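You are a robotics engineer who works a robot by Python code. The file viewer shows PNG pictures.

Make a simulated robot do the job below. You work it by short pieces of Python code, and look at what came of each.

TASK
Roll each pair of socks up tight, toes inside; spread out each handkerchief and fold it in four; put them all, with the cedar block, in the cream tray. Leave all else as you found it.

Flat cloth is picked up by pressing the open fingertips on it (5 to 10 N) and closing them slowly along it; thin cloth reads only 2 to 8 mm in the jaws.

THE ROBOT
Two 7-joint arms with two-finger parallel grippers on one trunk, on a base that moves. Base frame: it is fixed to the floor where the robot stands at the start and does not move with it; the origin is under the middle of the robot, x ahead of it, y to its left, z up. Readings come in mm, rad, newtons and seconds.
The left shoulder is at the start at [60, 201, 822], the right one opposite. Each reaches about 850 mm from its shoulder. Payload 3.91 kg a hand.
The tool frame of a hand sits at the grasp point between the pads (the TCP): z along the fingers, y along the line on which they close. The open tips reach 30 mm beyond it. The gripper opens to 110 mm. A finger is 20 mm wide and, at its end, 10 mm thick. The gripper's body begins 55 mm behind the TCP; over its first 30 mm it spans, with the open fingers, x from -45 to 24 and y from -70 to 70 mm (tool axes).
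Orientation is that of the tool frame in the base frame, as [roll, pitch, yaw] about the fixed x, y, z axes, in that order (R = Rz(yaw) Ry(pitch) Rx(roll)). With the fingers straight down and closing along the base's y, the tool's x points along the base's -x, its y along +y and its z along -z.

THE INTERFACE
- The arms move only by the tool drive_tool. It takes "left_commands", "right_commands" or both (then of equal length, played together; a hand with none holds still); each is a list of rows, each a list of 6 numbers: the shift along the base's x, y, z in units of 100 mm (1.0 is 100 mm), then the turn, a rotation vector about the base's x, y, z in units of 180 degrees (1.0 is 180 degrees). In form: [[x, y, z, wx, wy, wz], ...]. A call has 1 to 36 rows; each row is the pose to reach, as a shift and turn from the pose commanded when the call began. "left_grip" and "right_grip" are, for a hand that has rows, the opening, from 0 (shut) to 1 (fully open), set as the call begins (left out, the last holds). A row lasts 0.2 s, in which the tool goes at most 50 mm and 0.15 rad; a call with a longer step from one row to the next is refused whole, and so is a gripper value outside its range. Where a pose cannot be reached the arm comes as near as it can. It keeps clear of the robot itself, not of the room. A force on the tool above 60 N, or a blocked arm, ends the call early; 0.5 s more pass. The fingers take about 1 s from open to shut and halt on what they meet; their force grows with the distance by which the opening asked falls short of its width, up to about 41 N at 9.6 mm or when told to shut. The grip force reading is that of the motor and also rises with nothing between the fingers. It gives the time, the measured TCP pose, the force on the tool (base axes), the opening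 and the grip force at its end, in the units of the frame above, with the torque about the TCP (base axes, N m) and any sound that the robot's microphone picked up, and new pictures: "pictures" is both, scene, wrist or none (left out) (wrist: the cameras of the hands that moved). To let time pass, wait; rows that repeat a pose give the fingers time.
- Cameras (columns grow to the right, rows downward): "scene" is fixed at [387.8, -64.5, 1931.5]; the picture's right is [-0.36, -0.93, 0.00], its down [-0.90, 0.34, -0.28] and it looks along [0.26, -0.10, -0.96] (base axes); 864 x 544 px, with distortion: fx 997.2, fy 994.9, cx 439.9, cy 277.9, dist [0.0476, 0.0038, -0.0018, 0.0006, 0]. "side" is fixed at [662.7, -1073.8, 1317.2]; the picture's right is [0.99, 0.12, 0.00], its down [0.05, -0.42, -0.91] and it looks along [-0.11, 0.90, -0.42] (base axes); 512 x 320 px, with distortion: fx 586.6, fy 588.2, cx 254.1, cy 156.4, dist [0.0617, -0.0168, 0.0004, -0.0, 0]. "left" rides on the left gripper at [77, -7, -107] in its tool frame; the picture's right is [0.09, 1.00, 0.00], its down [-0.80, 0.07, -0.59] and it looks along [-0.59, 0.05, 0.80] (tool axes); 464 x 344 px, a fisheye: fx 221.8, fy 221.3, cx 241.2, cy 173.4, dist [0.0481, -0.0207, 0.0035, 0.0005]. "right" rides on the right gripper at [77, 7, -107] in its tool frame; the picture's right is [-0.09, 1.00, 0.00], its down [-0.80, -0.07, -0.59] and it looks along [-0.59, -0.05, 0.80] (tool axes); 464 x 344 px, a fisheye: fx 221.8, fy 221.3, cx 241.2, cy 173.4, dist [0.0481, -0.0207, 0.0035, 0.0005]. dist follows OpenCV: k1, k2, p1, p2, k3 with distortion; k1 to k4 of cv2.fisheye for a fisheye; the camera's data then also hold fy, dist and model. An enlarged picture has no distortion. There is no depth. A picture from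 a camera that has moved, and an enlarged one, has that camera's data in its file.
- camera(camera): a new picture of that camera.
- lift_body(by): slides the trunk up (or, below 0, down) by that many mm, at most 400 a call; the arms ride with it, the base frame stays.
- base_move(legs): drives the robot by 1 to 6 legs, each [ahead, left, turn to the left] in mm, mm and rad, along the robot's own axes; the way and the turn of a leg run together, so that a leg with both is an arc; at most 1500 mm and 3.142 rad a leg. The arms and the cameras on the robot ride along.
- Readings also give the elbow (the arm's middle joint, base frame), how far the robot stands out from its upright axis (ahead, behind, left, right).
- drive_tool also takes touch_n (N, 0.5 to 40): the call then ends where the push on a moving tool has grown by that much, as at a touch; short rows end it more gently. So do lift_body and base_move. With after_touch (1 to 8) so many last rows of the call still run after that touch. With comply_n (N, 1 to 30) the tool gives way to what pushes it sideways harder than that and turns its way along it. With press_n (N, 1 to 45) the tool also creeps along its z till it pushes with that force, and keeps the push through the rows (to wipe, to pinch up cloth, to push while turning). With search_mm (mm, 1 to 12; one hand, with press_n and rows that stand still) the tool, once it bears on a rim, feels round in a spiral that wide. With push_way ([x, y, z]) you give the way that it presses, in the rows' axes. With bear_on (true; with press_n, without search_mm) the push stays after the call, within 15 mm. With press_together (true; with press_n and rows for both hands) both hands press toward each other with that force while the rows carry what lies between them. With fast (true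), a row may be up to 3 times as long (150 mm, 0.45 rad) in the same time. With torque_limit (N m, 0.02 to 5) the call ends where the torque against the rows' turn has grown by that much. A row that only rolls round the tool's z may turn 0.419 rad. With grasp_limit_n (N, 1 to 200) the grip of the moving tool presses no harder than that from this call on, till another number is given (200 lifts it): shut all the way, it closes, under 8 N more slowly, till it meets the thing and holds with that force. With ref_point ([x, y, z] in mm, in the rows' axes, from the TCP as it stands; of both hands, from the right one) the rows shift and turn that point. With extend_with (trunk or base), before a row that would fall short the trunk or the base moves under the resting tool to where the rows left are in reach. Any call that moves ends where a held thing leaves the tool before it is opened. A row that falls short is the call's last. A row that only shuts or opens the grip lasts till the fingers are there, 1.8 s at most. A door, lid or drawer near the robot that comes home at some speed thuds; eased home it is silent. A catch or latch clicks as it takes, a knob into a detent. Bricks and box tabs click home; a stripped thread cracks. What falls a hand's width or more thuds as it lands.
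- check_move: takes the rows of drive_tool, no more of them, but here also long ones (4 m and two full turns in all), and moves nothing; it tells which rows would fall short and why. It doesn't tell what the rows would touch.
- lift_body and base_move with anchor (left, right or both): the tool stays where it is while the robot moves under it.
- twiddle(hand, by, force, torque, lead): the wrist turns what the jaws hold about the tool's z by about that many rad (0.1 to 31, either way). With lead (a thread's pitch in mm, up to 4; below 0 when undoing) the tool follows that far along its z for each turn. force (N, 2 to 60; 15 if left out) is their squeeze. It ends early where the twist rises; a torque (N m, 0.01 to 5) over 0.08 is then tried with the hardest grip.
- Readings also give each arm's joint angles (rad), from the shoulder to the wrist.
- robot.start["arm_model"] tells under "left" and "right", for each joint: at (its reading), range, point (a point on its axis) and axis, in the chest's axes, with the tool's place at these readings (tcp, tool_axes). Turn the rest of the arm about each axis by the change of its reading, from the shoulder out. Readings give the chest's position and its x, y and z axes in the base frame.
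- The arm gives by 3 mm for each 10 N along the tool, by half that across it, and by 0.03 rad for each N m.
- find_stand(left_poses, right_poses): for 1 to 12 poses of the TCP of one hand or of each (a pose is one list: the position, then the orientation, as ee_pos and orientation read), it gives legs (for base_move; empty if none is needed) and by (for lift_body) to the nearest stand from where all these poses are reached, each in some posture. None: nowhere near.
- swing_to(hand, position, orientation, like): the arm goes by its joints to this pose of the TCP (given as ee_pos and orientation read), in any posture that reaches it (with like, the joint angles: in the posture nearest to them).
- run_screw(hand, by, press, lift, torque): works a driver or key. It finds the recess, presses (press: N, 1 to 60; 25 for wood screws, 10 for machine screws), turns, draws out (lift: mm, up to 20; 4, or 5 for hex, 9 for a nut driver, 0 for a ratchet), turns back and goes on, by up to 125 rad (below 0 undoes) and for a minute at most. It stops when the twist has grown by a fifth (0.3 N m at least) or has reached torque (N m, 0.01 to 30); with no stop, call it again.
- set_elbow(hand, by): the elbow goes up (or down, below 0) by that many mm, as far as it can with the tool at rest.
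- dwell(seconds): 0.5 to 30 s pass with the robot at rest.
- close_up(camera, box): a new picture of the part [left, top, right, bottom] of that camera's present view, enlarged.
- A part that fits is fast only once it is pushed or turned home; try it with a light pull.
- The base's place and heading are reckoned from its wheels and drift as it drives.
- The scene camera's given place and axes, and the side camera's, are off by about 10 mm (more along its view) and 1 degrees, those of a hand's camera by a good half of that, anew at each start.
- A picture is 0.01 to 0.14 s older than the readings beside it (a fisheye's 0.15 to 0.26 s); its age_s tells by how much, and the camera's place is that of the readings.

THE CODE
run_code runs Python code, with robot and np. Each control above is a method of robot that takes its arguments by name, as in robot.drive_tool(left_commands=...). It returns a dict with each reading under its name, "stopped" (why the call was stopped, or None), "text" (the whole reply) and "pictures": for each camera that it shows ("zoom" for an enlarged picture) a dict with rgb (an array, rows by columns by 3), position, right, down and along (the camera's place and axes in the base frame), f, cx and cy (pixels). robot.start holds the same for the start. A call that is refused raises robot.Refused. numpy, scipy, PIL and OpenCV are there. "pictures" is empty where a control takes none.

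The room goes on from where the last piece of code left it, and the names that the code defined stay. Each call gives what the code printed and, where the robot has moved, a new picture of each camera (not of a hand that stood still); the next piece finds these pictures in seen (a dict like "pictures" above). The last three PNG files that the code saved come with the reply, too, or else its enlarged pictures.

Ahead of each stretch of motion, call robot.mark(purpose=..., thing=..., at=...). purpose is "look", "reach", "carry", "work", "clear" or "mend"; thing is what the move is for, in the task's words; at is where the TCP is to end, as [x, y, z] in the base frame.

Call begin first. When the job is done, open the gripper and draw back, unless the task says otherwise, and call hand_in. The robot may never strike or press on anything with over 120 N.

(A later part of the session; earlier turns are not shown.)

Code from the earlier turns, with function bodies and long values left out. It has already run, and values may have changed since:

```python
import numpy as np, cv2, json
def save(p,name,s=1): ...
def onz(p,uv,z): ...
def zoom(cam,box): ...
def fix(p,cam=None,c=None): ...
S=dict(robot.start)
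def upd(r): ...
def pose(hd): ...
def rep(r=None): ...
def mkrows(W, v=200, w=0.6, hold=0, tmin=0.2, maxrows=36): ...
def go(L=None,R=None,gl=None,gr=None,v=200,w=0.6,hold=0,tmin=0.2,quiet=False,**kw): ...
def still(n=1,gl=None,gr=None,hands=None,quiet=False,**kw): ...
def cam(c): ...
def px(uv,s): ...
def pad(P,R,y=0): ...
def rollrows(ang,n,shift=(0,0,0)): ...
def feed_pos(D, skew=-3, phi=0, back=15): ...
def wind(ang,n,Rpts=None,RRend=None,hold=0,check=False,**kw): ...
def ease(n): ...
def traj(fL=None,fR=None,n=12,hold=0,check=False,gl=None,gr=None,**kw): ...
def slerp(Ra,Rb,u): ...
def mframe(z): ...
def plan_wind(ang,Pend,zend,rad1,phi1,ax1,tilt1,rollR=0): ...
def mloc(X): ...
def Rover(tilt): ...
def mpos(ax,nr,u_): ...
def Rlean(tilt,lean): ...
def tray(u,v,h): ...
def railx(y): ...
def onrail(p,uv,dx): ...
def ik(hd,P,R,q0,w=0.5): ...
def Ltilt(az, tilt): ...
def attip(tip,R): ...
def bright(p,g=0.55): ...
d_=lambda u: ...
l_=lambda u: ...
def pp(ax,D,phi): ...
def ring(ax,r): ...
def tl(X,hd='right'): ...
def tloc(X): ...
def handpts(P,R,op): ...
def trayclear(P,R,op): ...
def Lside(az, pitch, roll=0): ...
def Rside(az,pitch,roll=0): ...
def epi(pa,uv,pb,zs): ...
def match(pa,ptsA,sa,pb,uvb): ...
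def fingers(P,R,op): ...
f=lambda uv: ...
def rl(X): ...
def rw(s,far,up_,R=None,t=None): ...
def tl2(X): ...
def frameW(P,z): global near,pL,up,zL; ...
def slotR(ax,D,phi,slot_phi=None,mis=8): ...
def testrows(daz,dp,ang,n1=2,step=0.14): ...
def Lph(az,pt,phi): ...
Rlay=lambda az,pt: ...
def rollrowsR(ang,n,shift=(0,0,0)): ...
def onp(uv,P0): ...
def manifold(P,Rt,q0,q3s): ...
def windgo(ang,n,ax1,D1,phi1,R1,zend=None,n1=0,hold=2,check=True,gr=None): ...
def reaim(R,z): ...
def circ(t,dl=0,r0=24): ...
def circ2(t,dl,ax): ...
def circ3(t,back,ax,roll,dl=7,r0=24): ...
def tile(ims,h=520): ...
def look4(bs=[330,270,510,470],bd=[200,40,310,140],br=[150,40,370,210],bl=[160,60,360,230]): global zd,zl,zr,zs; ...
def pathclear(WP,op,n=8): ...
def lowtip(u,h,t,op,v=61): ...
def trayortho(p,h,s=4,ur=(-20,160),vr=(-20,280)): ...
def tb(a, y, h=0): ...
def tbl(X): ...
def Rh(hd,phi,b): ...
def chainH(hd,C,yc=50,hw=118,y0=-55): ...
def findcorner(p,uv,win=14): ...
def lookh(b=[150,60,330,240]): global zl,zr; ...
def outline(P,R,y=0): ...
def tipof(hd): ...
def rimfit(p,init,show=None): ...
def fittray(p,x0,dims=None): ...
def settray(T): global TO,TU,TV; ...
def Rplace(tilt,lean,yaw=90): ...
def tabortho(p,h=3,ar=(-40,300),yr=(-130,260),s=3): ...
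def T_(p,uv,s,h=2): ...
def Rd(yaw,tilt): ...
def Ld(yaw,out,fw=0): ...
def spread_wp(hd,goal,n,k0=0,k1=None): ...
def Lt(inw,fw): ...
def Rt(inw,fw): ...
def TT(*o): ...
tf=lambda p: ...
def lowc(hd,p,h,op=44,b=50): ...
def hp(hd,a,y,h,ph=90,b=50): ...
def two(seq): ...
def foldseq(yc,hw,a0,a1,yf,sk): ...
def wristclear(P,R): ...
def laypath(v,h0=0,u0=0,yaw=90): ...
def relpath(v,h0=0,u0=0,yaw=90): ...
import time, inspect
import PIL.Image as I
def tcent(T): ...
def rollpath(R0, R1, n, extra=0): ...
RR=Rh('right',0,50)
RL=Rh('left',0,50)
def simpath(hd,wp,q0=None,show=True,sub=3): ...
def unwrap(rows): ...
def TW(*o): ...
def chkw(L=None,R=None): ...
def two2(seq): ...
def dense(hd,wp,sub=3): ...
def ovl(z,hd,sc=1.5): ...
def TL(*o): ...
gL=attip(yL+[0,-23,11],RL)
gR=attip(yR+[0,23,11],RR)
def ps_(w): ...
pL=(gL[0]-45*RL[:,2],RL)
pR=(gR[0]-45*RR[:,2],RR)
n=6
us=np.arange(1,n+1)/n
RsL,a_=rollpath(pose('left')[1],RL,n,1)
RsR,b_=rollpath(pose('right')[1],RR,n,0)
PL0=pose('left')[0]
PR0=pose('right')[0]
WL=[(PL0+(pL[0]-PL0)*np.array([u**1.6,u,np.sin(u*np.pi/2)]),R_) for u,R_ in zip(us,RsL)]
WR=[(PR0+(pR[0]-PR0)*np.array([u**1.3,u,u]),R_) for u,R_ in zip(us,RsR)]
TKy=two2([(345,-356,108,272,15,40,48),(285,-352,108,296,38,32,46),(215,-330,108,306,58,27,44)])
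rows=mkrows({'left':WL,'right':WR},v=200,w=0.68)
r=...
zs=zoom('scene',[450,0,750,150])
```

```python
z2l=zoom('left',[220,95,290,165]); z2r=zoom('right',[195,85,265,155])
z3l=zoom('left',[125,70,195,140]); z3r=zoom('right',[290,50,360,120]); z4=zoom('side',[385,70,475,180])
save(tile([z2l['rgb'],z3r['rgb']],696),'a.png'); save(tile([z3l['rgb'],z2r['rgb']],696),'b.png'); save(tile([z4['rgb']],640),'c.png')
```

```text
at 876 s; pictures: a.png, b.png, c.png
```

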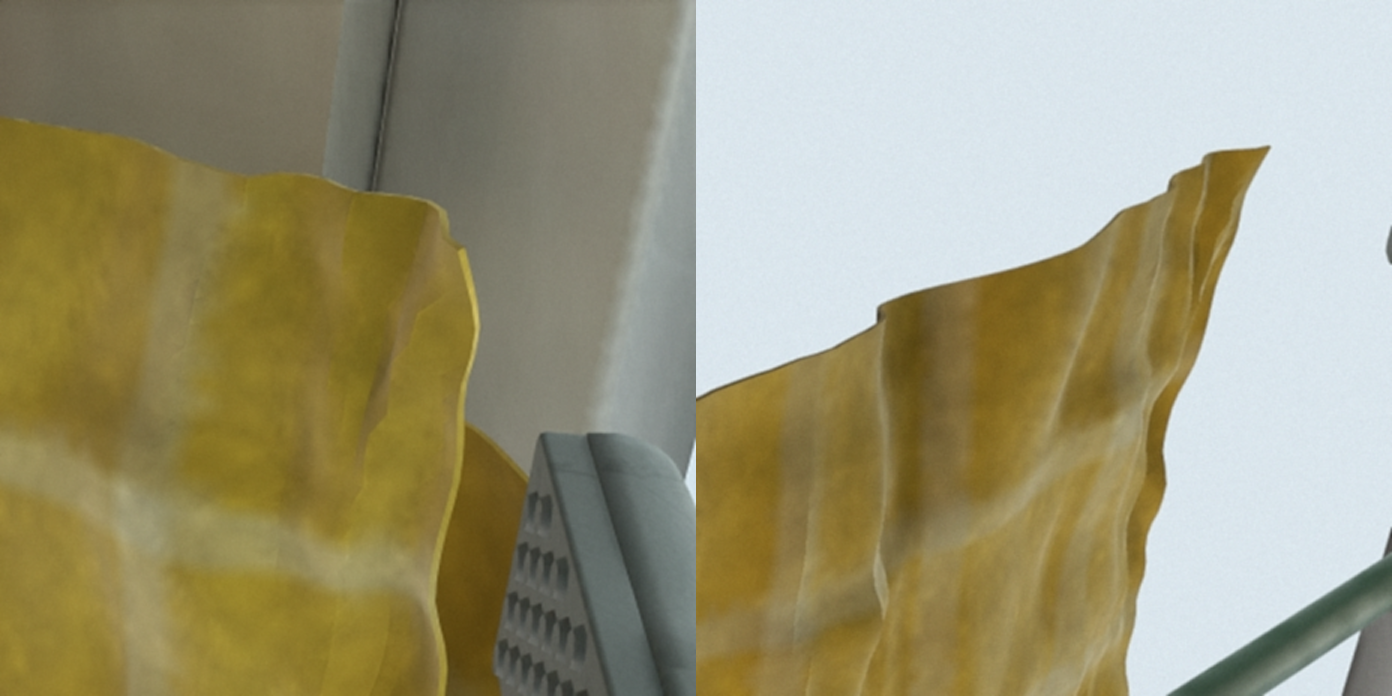

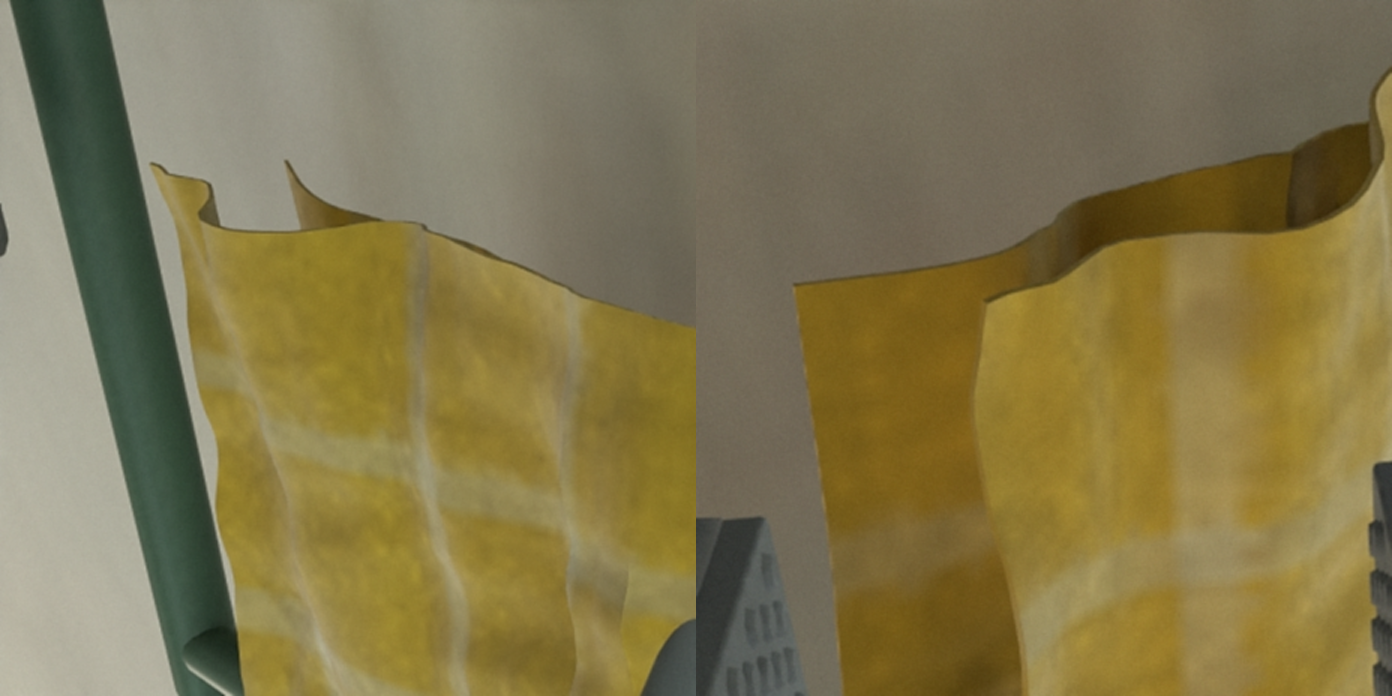

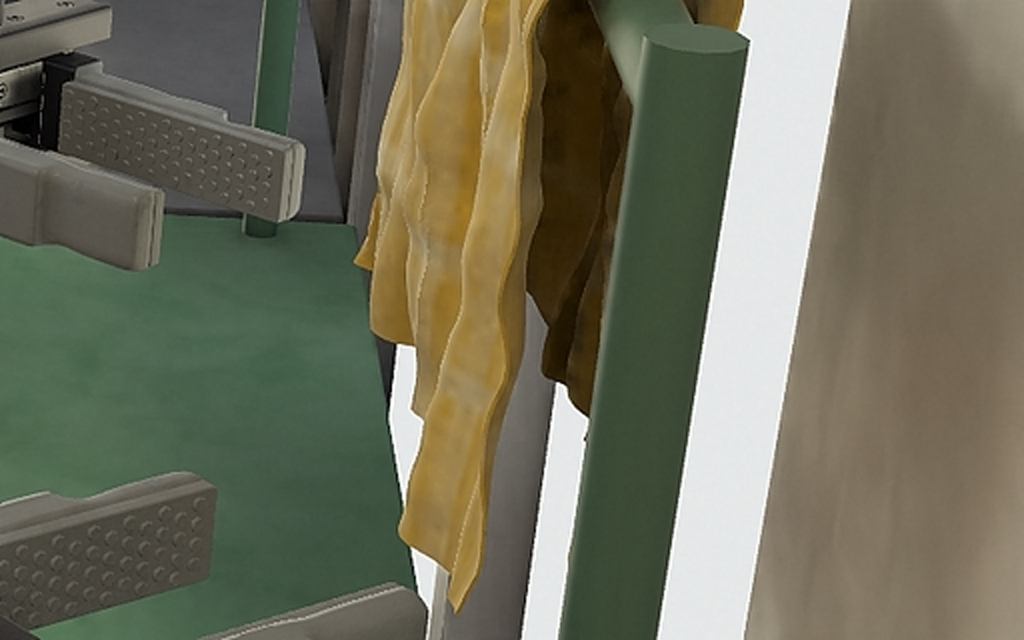

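```python
print('L corner',TW((z2l,(463,248),1.5),(z3r,(1269-696,146),1.5)),'w/ scene',TW((z2l,(463,248),1.5),(z3r,(573,146),1.5),(zs,(150,391),1.5)))
print('L kink',TW((z2l,(438,203),1.5),(z3r,(1208-696,153),1.5)))
print('L kink2',TW((z2l,(310,174),1.5),(z3r,(1173-696,176),1.5)))
print('L stripe',TW((z2l,(205,167),1.5),(z3r,(1122-696,212),1.5)))
print('R corner',TW((z3l,(150,163),1.5),(z2r,(986-696,300),1.5)),'w/ scene',TW((z3l,(150,163),1.5),(z2r,(290,300),1.5),(zs,(1120,68),1.5)))
print('R kink',TW((z3l,(208,182),1.5),(z2r,(1120-696,240),1.5)))
print('R stripe',TW((z3l,(203,220),1.5),(z2r,(1215-696,232),1.5)))
print('R bulge',TW((z3l,(250,232),1.5),(z2r,(1335-696,218),1.5)))
print('R back',TW((z3l,(287,160),1.5),(z2r,(794-696,284),1.5)))
for uv in[(150,391),(175,360),(215,355),(290,335),(420,295),(490,208)]: print(uv,onz(fix(zs),px(uv,1.5),1016).round())
for uv in[(1120,68),(1095,80),(1050,85),(1010,130),(970,140),(850,112)]: print(uv,onz(fix(zs),px(uv,1.5),1033).round())
```

```text
L corner (array([ 780.1, -252.1, 1011.8]), array([0.4, 0.4])) w/ scene (array([ 780.4, -255.1, 1012.3]), array([2.4, 1.9, 2.9]))
L kink (array([ 786.8, -259.8, 1012. ]), array([0.4, 0.4]))
L kink2 (array([ 785.4, -272.8, 1013.5]), array([0.3, 0.3]))
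L stripe (array([ 786.2, -285.8, 1017.2]), array([0.3, 0.3]))
R corner (array([ 774.8, -486.6, 1029.8]), array([0.4, 0.4])) w/ scene (array([ 773.1, -489.3, 1029.8]), array([2.7, 1.8, 3.2]))
R kink (array([ 776.8, -469.8, 1029.5]), array([0.5, 0.5]))
R stripe (array([ 771.9, -461.5, 1031.5]), array([1.1, 1.1]))
R bulge (array([ 771.9, -447.2, 1032.1]), array([1.1, 1.1]))
R back (array([ 801.6, -492.4, 1033. ]), array([0.5, 0.5]))
(150, 391) [ 779. -257. 1016.]
(175, 360) [ 784. -265. 1016.]
(215, 355) [ 782. -274. 1016.]
(290, 335) [ 781. -292. 1016.]
(420, 295) [ 780. -324. 1016.]
(490, 208) [ 795. -347. 1016.]
(1120, 68) [ 770. -491. 1033.]
(1095, 80) [ 769. -484. 1033.]
(1050, 85) [ 772. -474. 1033.]
(1010, 130) [ 764. -461. 1033.]
(970, 140) [ 765. -451. 1033.]
(850, 112) [ 781. -428. 1033.]
at 876 s; pictures: none, as the robot has not moved
```

```python
gL=attip([784.5,-277.5,1023.5],RL); gR=attip([773.5,-463,1040.5],RR)
robot.mark(purpose='reach',thing='yellow handkerchief',at=gR[0].round().tolist())
go(L=[gL],R=[gR],gl=50,gr=50,v=55)
lookh([170,80,300,210]); zs=zoom('scene',[450,0,780,150]); save(tile([zs['rgb']],700),'b.png')
```

```text
t=878.5 stop=None
 L p=[762.9, -256.7, 1023.9] z=[0.73, -0.68, -0.0] x=[-0.0, 0.0, -1.0] F=[1.4, 0.6, -0.6] open=49.8 gf=0.0 q=[-0.06, 0.66, 0.62, 1.46, -0.29, -0.18, -0.37]
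 R p=[749.8, -481.3, 1040.0] z=[0.79, 0.61, 0.0] x=[0.0, -0.0, -1.0] F=[-0.7, -0.5, -2.5] open=49.5 gf=0.1 q=[0.13, 0.33, -0.3, 1.37, 1.49, 1.04, -1.86]
at 879 s; pictures: scene, right, left, side, a.png, b.png
```

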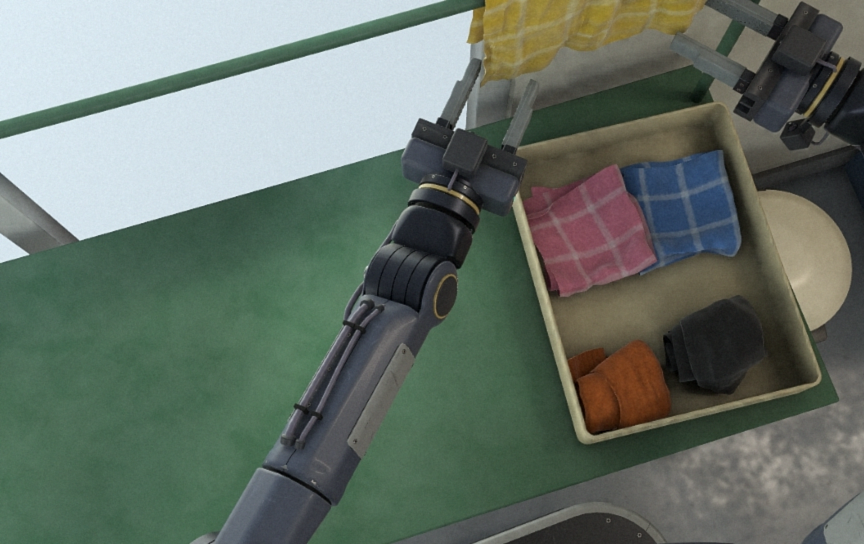

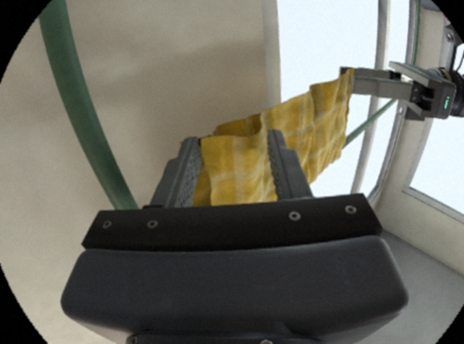

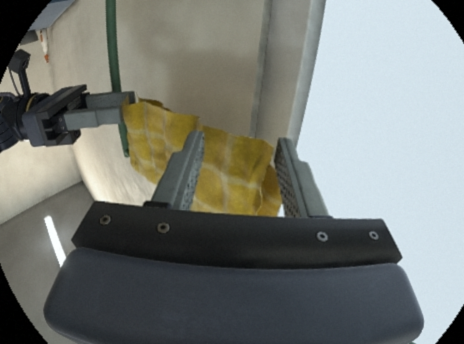

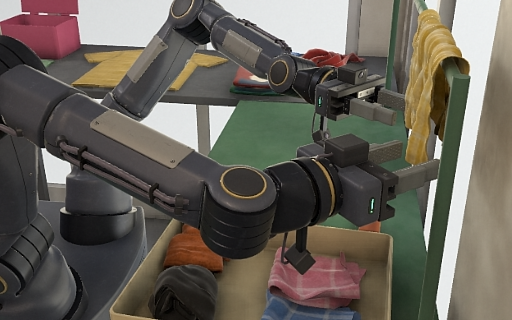

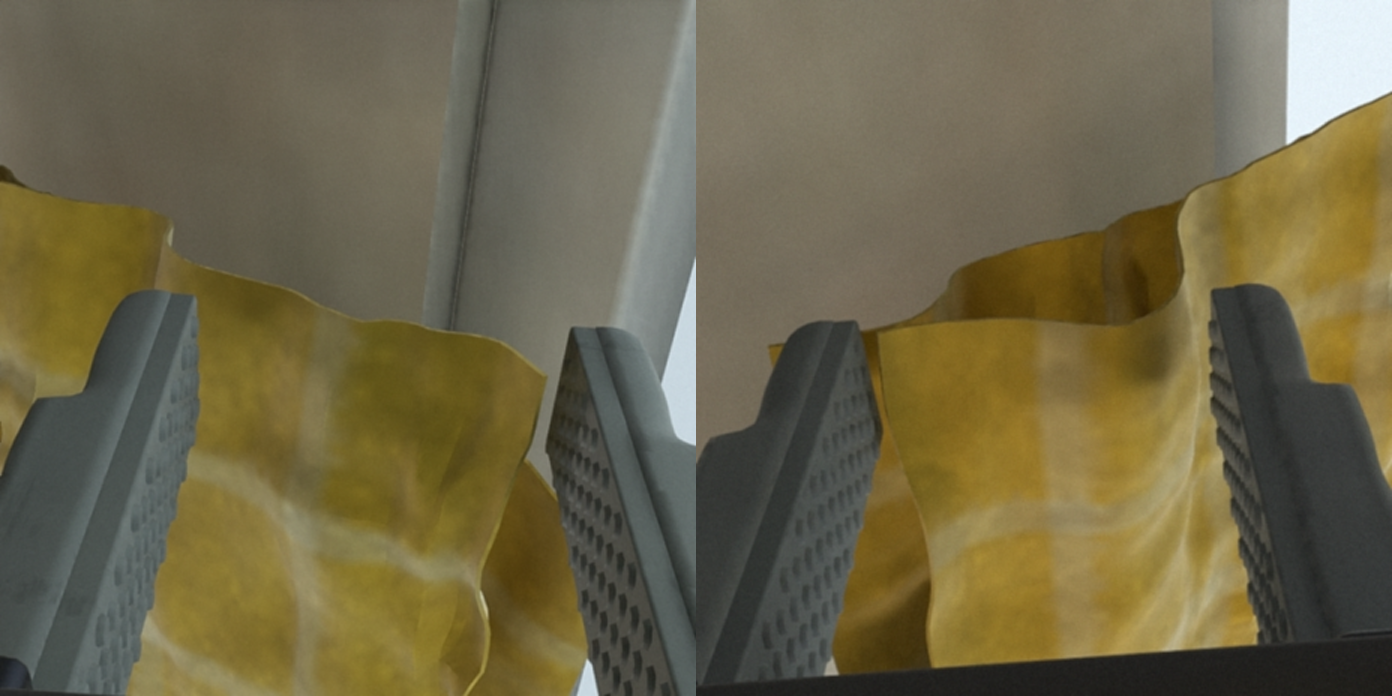

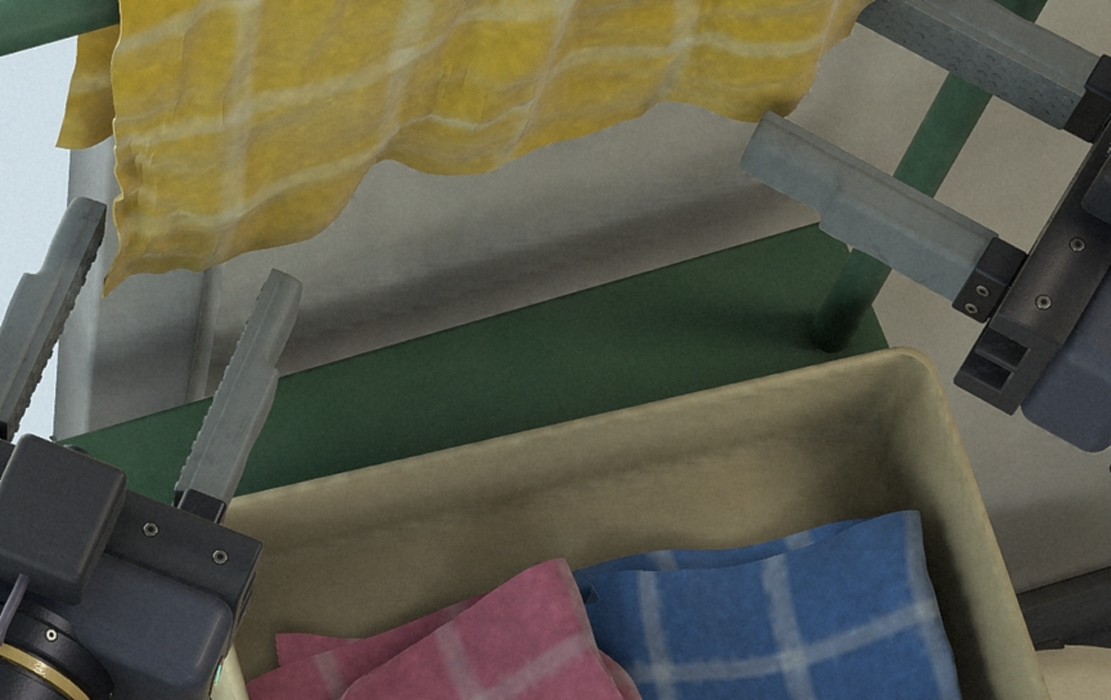

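```python
z3l=zoom('left',[95,75,165,145]); z2r=zoom('right',[180,110,250,180]); z4=zoom('side',[385,110,455,190]); z5=zoom('scene',[660,0,750,60])
save(tile([z3l['rgb'],z2r['rgb']],696),'a.png'); save(tile([z4['rgb']],640),'b.png'); save(tile([z5['rgb']],544),'c.png')
```

```text
at 879 s; pictures: a.png, b.png, c.png
```

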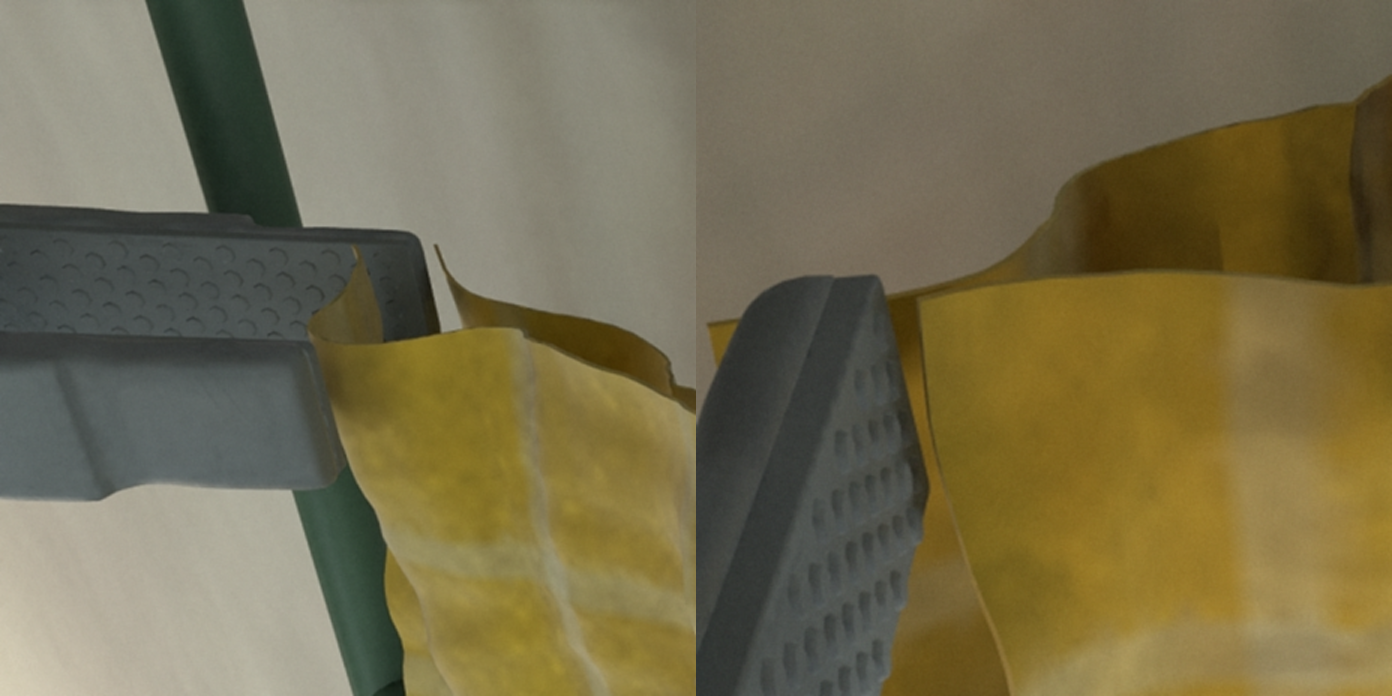

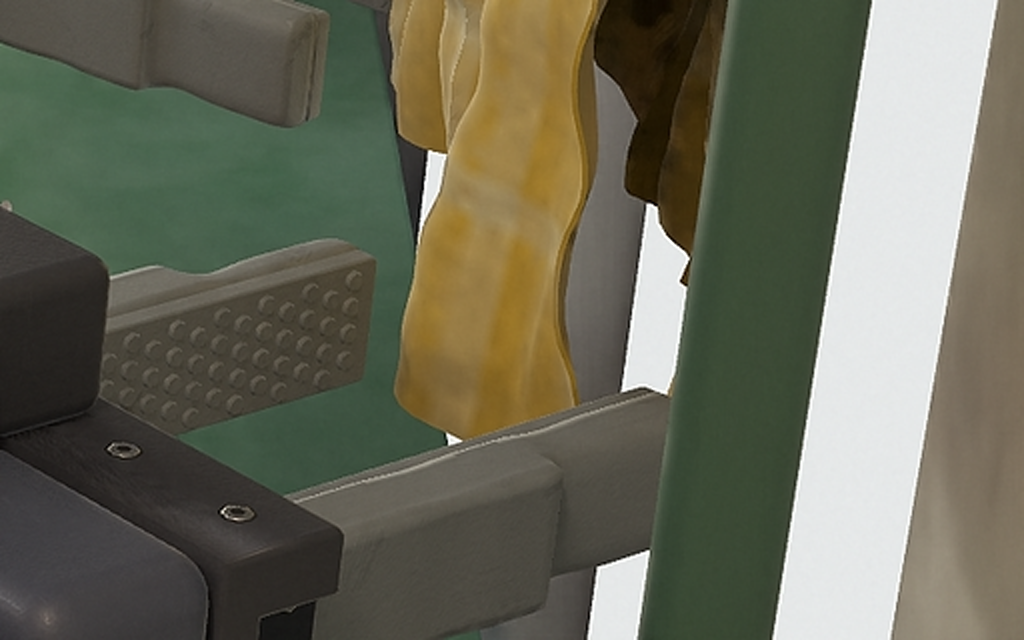

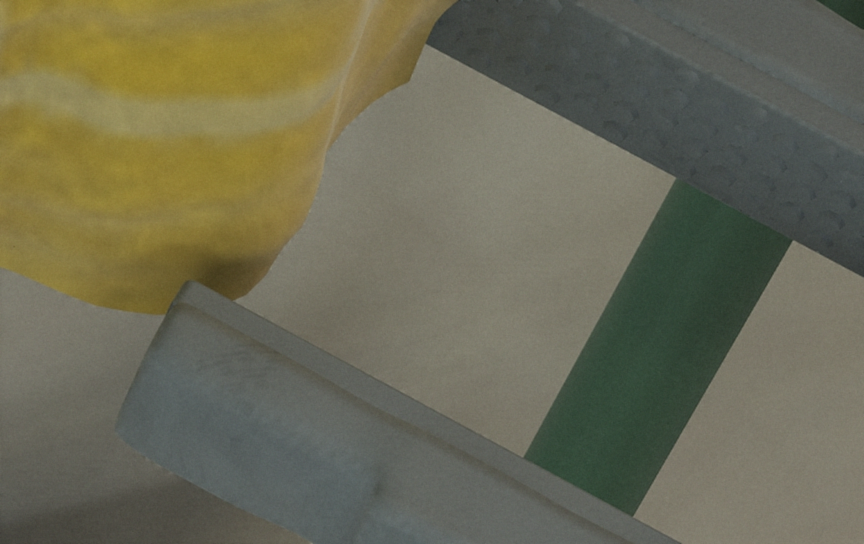

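```python
P,R=pose('right'); tp=tipof('right')
def inh(X): d=np.array(X)-tp; return 'along %.1f outward %.1f up %.1f'%(d@R[:,2],d@np.array([R[1,2],-R[0,2],0]),d[2])
for n,o in[('corner',((z3l,(355,245),1.5),(z2r,(224,298),1.5))),('back',((z3l,(435,245),1.5),(z2r,(12,322),1.5))),('stripe',((z3l,(310,320),1.5),(z2r,(1275-696,277),1.5)))]:
    X,e=TW(*o); print(n,X,e,inh(X))
for uv in[(410,80),(330,150),(320,190),(270,270),(230,300),(160,315),(0,268)]:
    X=onz(fix(z5),uv,1031)+[3,3,0]; print(uv,X.round(),inh(X))
print('finger inner top corner via scene',inh(onz(fix(z5),(190,281),1050)+[3,3,0]),inh(onz(fix(z5),(428,44),1030)+[3,3,0]))
```

```text
corner [ 783.7 -483.1 1029.7] [0.6 0.6] along -4.3 outward 22.2 up -10.3
back [ 801.  -493.1 1034. ] [0.5 0.5] along 3.3 outward 40.6 up -6.0
stripe [ 767.7 -461.6 1032.7] [1.1 1.1] along -3.8 outward -4.6 up -7.3
(410, 80) [ 782. -484. 1031.] along -6.6 outward 22.0 up -9.0
(330, 150) [ 777. -473. 1031.] along -3.2 outward 9.7 up -9.0
(320, 190) [ 773. -470. 1031.] along -4.6 outward 4.8 up -9.0
(270, 270) [ 766. -461. 1031.] along -4.6 outward -6.7 up -9.0
(230, 300) [ 764. -455. 1031.] along -2.6 outward -12.2 up -9.0
(160, 315) [ 765. -447. 1031.] along 3.0 outward -17.8 up -9.0
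(0, 268) [ 776. -433. 1031.] along 20.5 outward -22.1 up -9.0
finger inner top corner via scene along 0.8 outward -24.0 up 10.0 along -6.2 outward 27.6 up -10.0
at 879 s; pictures: none, as the robot has not moved
```

```python
RR45=Rh('right',0,45); g2=attip([772,-464.5,1040.5],RR45)
robot.mark(purpose='mend',thing='yellow handkerchief',at=g2[0].round().tolist())
go(R=[g2],gr=61,v=30,hold=2)
z3l=zoom('left',[95,75,165,145]); z2r=zoom('right',[175,100,275,200]); z5=zoom('scene',[660,0,750,60])
save(tile([z3l['rgb'],z2r['rgb']],696),'a.png'); save(tile([z5['rgb']],544),'c.png')
```

```text
t=879.6 stop=None
 L p=[762.9, -256.9, 1023.9] z=[0.73, -0.68, -0.0] x=[-0.0, 0.0, -1.0] F=[1.4, 0.5, -0.5] open=49.8 gf=0.1 q=[-0.06, 0.66, 0.62, 1.46, -0.29, -0.18, -0.37]
 R p=[749.5, -484.3, 1040.7] z=[0.74, 0.67, 0.0] x=[0.0, -0.0, -1.0] F=[-0.7, -0.4, -2.2] open=60.7 gf=0.1 q=[0.16, 0.37, -0.3, 1.3, 1.46, 1.14, -1.81]
at 880 s; pictures: scene, right, side, a.png, c.png
```

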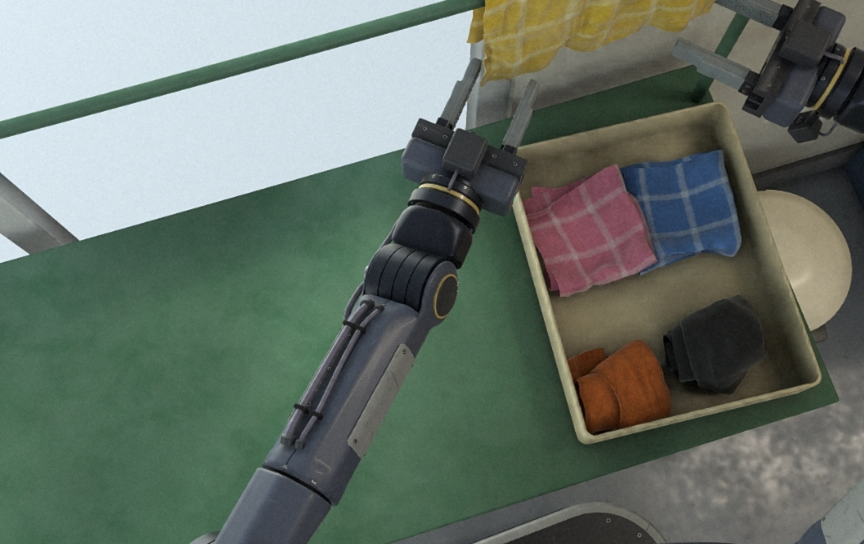

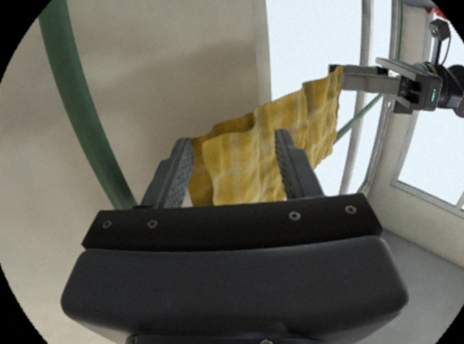

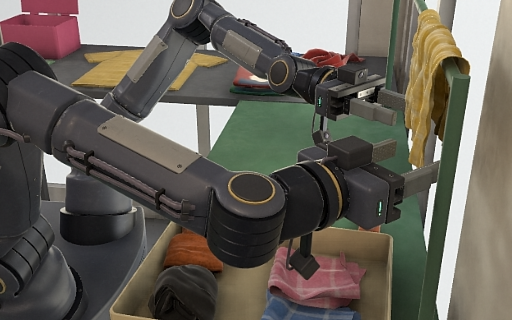

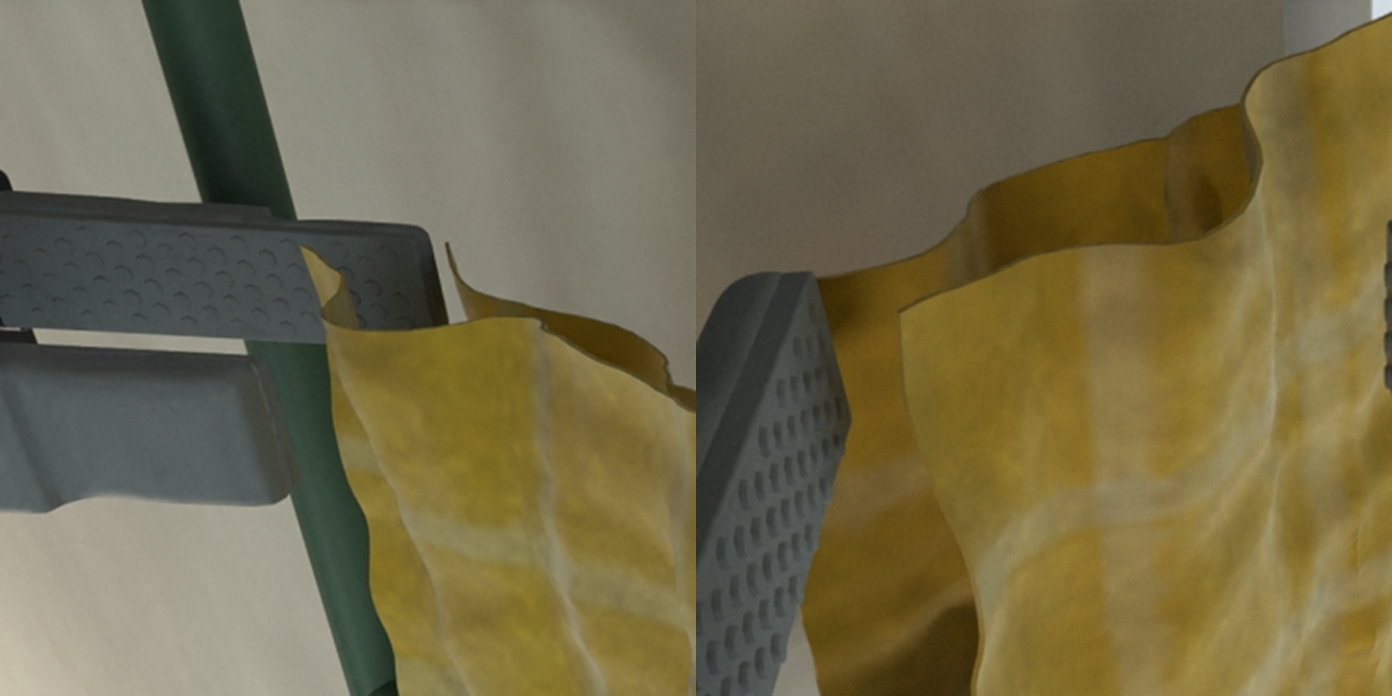

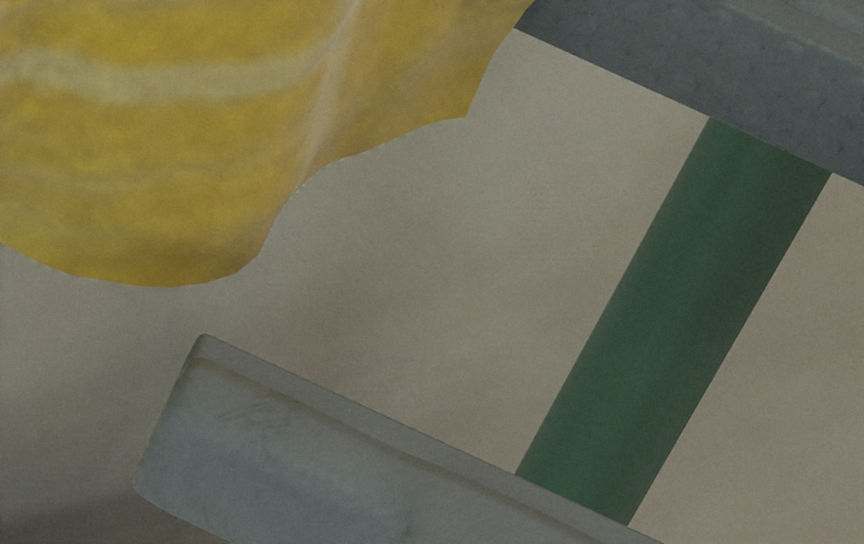

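```python
P,R=pose('right'); tp=tipof('right'); print(tp.round(1))
for n,o in[('corner',((z3l,(300,245),1.5),(z2r,(204,312),1.5))),('kink',((z3l,(343,275),1.5),(z2r,(1030-696,258),1.5))),('stripe',((z3l,(325,318),1.5),(z2r,(1115-696,246),1.5)))]:
    X,e=TW(*o); print(n,X,e,inh(X))
for uv in[(467,117),(400,133),(330,162),(285,205),(255,258),(200,285),(80,275),(0,243)]:
    X=onz(fix(z5),uv,1031)+[4,3,0]; print(uv,X.round(),inh(X))
```

```text
[ 771.8 -464.3 1040.7]
corner [ 776.2 -487.1 1029.7] [0.6 0.6] along -12.0 outward 19.9 up -11.0
kink [ 776.1 -470.3 1030.5] [0.6 0.6] along -0.9 outward 7.3 up -10.2
stripe [ 770.2 -462.2 1032.6] [1.4 1.4] along 0.2 outward -2.6 up -8.1
(467, 117) [ 776. -488. 1031.] along -12.7 outward 21.0 up -9.7
(400, 133) [ 777. -481. 1031.] along -7.0 outward 15.8 up -9.7
(330, 162) [ 777. -472. 1031.] along -1.6 outward 8.9 up -9.7
(285, 205) [ 773. -465. 1031.] along 0.6 outward 1.8 up -9.7
(255, 258) [ 769. -460. 1031.] along 0.8 outward -5.6 up -9.7
(200, 285) [ 768. -453. 1031.] along 4.8 outward -11.4 up -9.7
(80, 275) [ 773. -441. 1031.] along 16.9 outward -16.4 up -9.7
(0, 243) [ 780. -434. 1031.] along 26.2 outward -16.9 up -9.7
at 880 s; pictures: none, as the robot has not moved
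```

```python
robot.mark(purpose='reach',thing='yellow handkerchief',at=g2[0].round().tolist())
still(1,gl=0,gr=0)
lookh([170,80,300,210]); z3r=zoom('right',[310,45,380,115]); z3l=zoom('left',[95,75,165,145]); save(tile([z3r['rgb'],z3l['rgb']],696),'b.png')
zs=zoom('scene',[450,0,780,150]); save(tile([zs['rgb']],700),'c.png')
```

```text
t=881.0 stop=None
 L p=[762.0, -256.6, 1023.7] z=[0.74, -0.68, -0.0] x=[-0.0, 0.0, -1.0] F=[1.3, 0.4, -0.3] open=1.7 gf=40.9 q=[-0.06, 0.65, 0.62, 1.46, -0.29, -0.18, -0.36]
 R p=[749.4, -484.4, 1040.1] z=[0.75, 0.67, 0.0] x=[0.0, -0.0, -1.0] F=[-0.8, -0.2, -2.4] open=1.7 gf=40.5 q=[0.16, 0.37, -0.3, 1.3, 1.46, 1.14, -1.82]
at 881 s; pictures: scene, right, left, side, a.png, b.png, c.png
```

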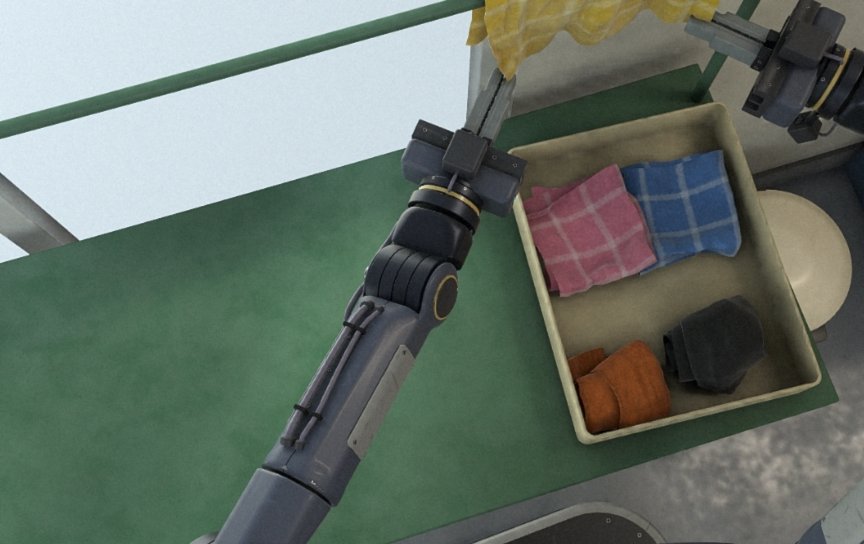

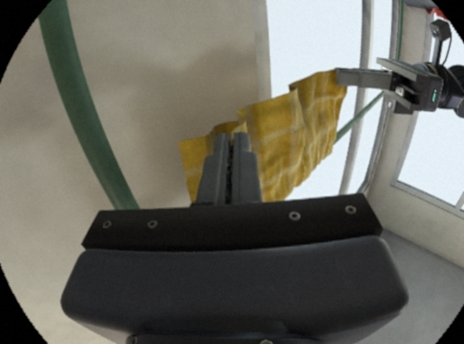

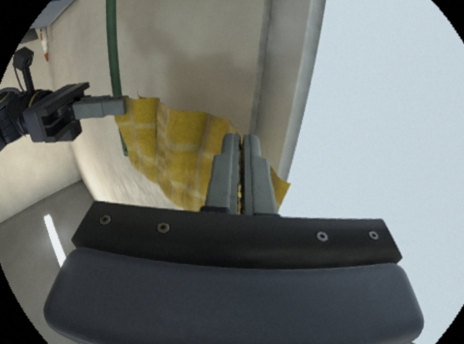

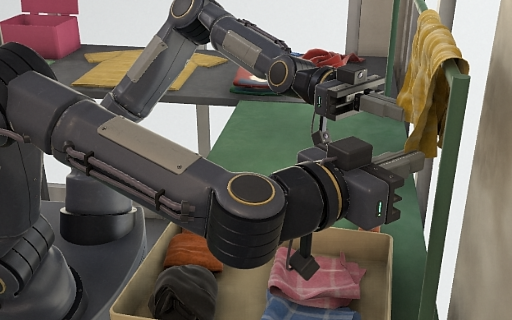

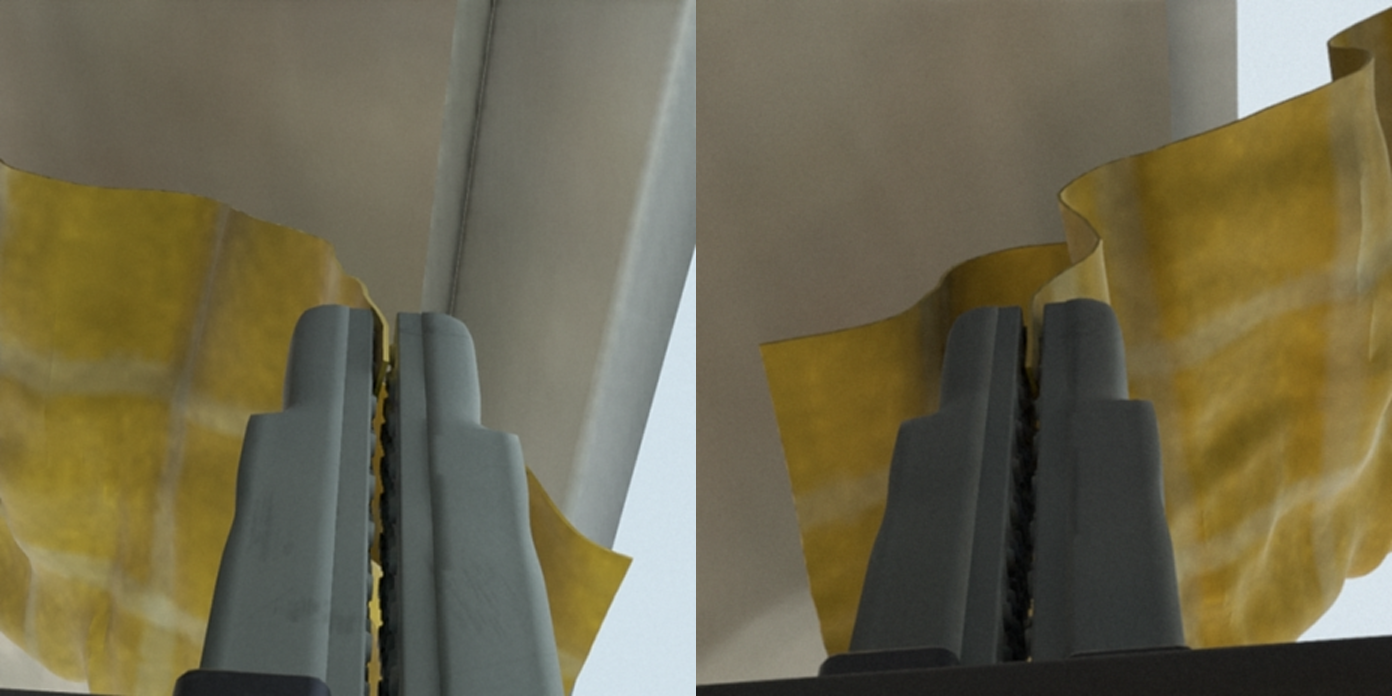

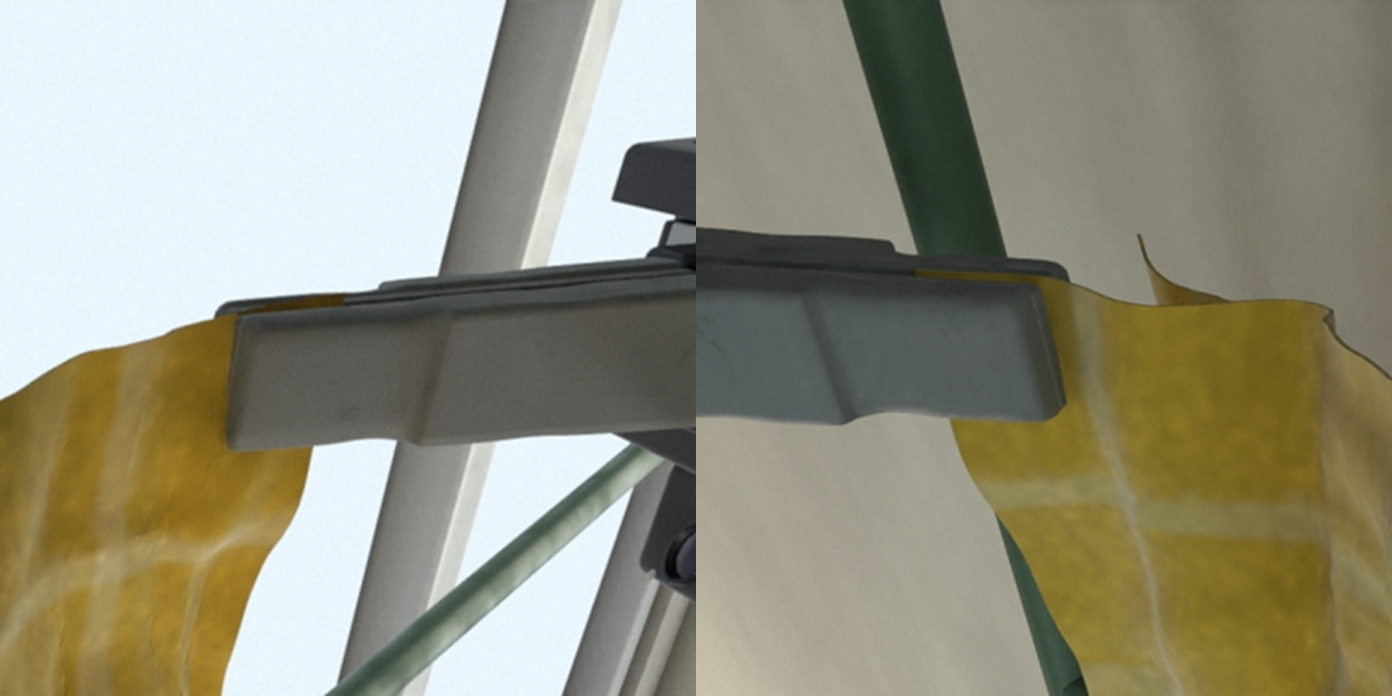

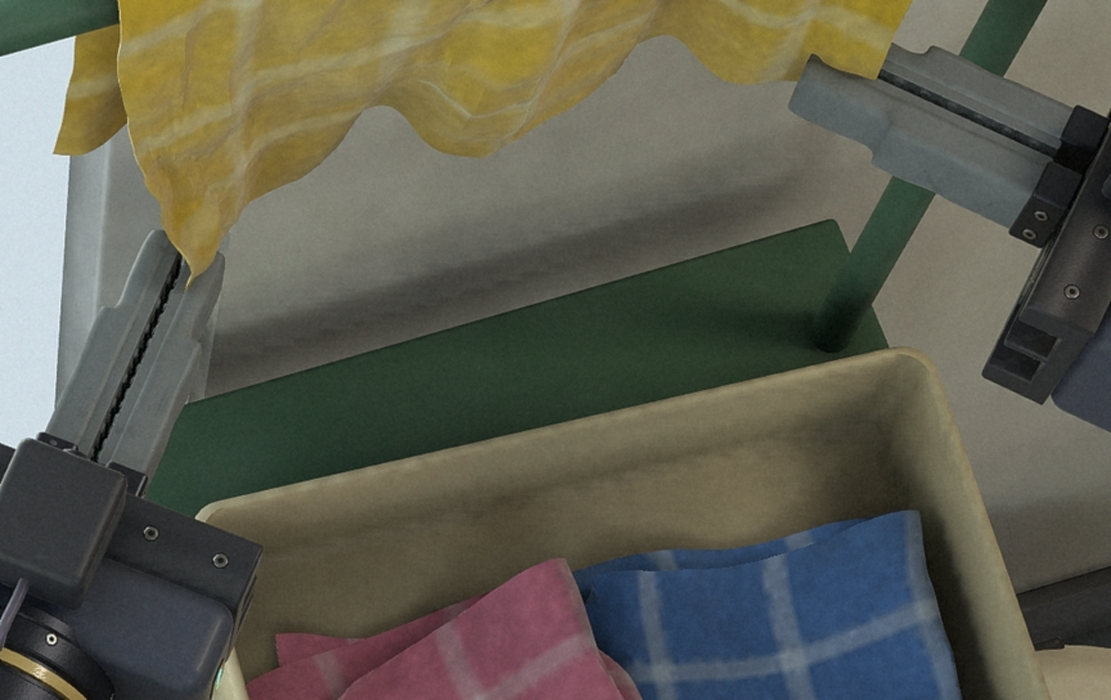

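```python
print(tbl(tipof('left')),tbl(tipof('right')))
TKy=two2([(345,-350,102,280,15,42,46),(285,-346,106,312,38,32,45),(215,-328,107,332,58,27,44)])
chkw(dense('left',TKy['L']),dense('right',TKy['R']))
robot.mark(purpose='carry',thing='yellow handkerchief',at=TKy['R'][-1][0].round().tolist())
go(**TKy,v=90)
```

```text
[ 390. -258.  257.] [ 387. -445.  273.]
every row is in reach
t=883.9 stop=None
 L p=[605.9, -204.0, 1110.4] z=[0.19, -0.9, -0.38] x=[-0.85, 0.05, -0.53] F=[1.4, 0.5, -0.8] open=1.7 gf=40.6 q=[0.27, 0.44, 1.07, 1.27, 0.14, 0.97, 0.13]
 R p=[589.1, -465.7, 1117.5] z=[0.4, 0.7, -0.58] x=[-0.85, 0.04, -0.53] F=[-0.7, -0.5, -0.9] open=1.7 gf=40.9 q=[-0.08, 0.12, -0.39, 1.01, 0.64, 1.68, -0.4]
at 884 s; pictures: scene, right, left, side
```

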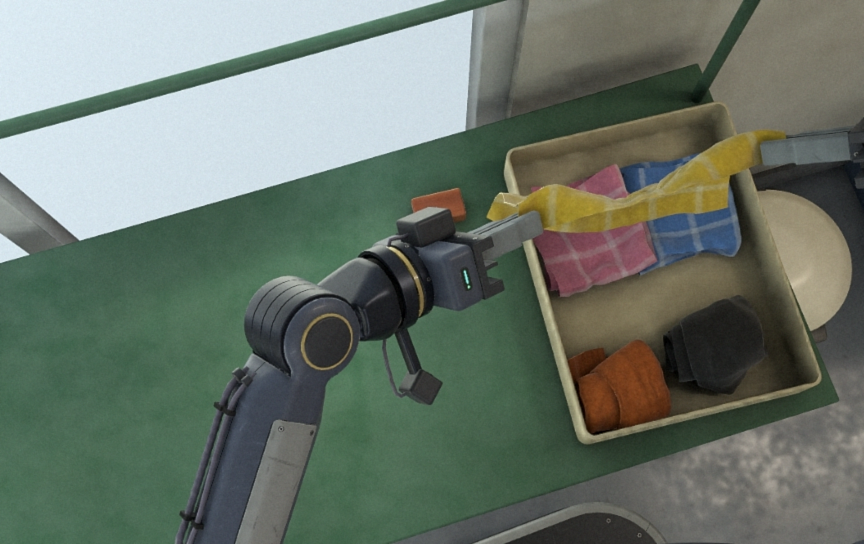

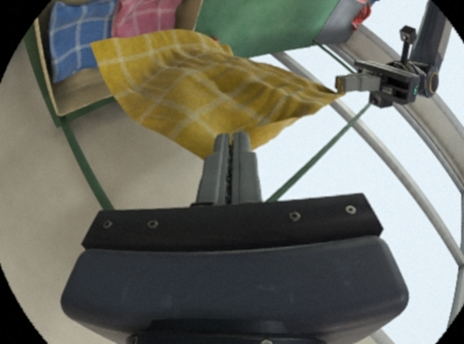

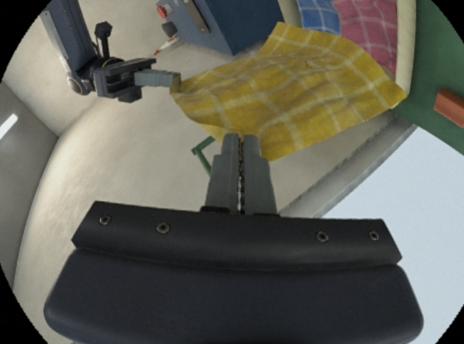

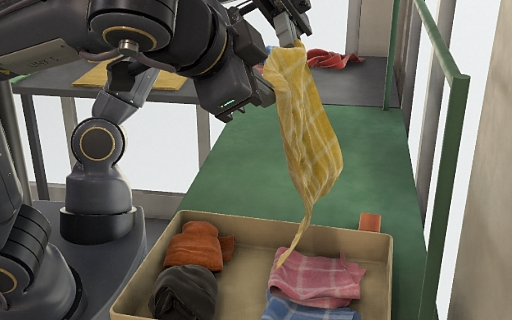

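```python
time.sleep(1.5)
pl=cam('left'); pr=cam('right')
I.fromarray(np.vstack([cv2.resize(pl['rgb'][:190],None,fx=3,fy=3,interpolation=cv2.INTER_CUBIC),cv2.resize(pr['rgb'][:190],None,fx=3,fy=3,interpolation=cv2.INTER_CUBIC)]).astype(np.uint8)).save('a.png')
zs=zoom('scene',[470,100,830,330]); save(tile([zs['rgb']],816),'b.png')
```

```text
at 888 s; pictures: a.png, b.png
```

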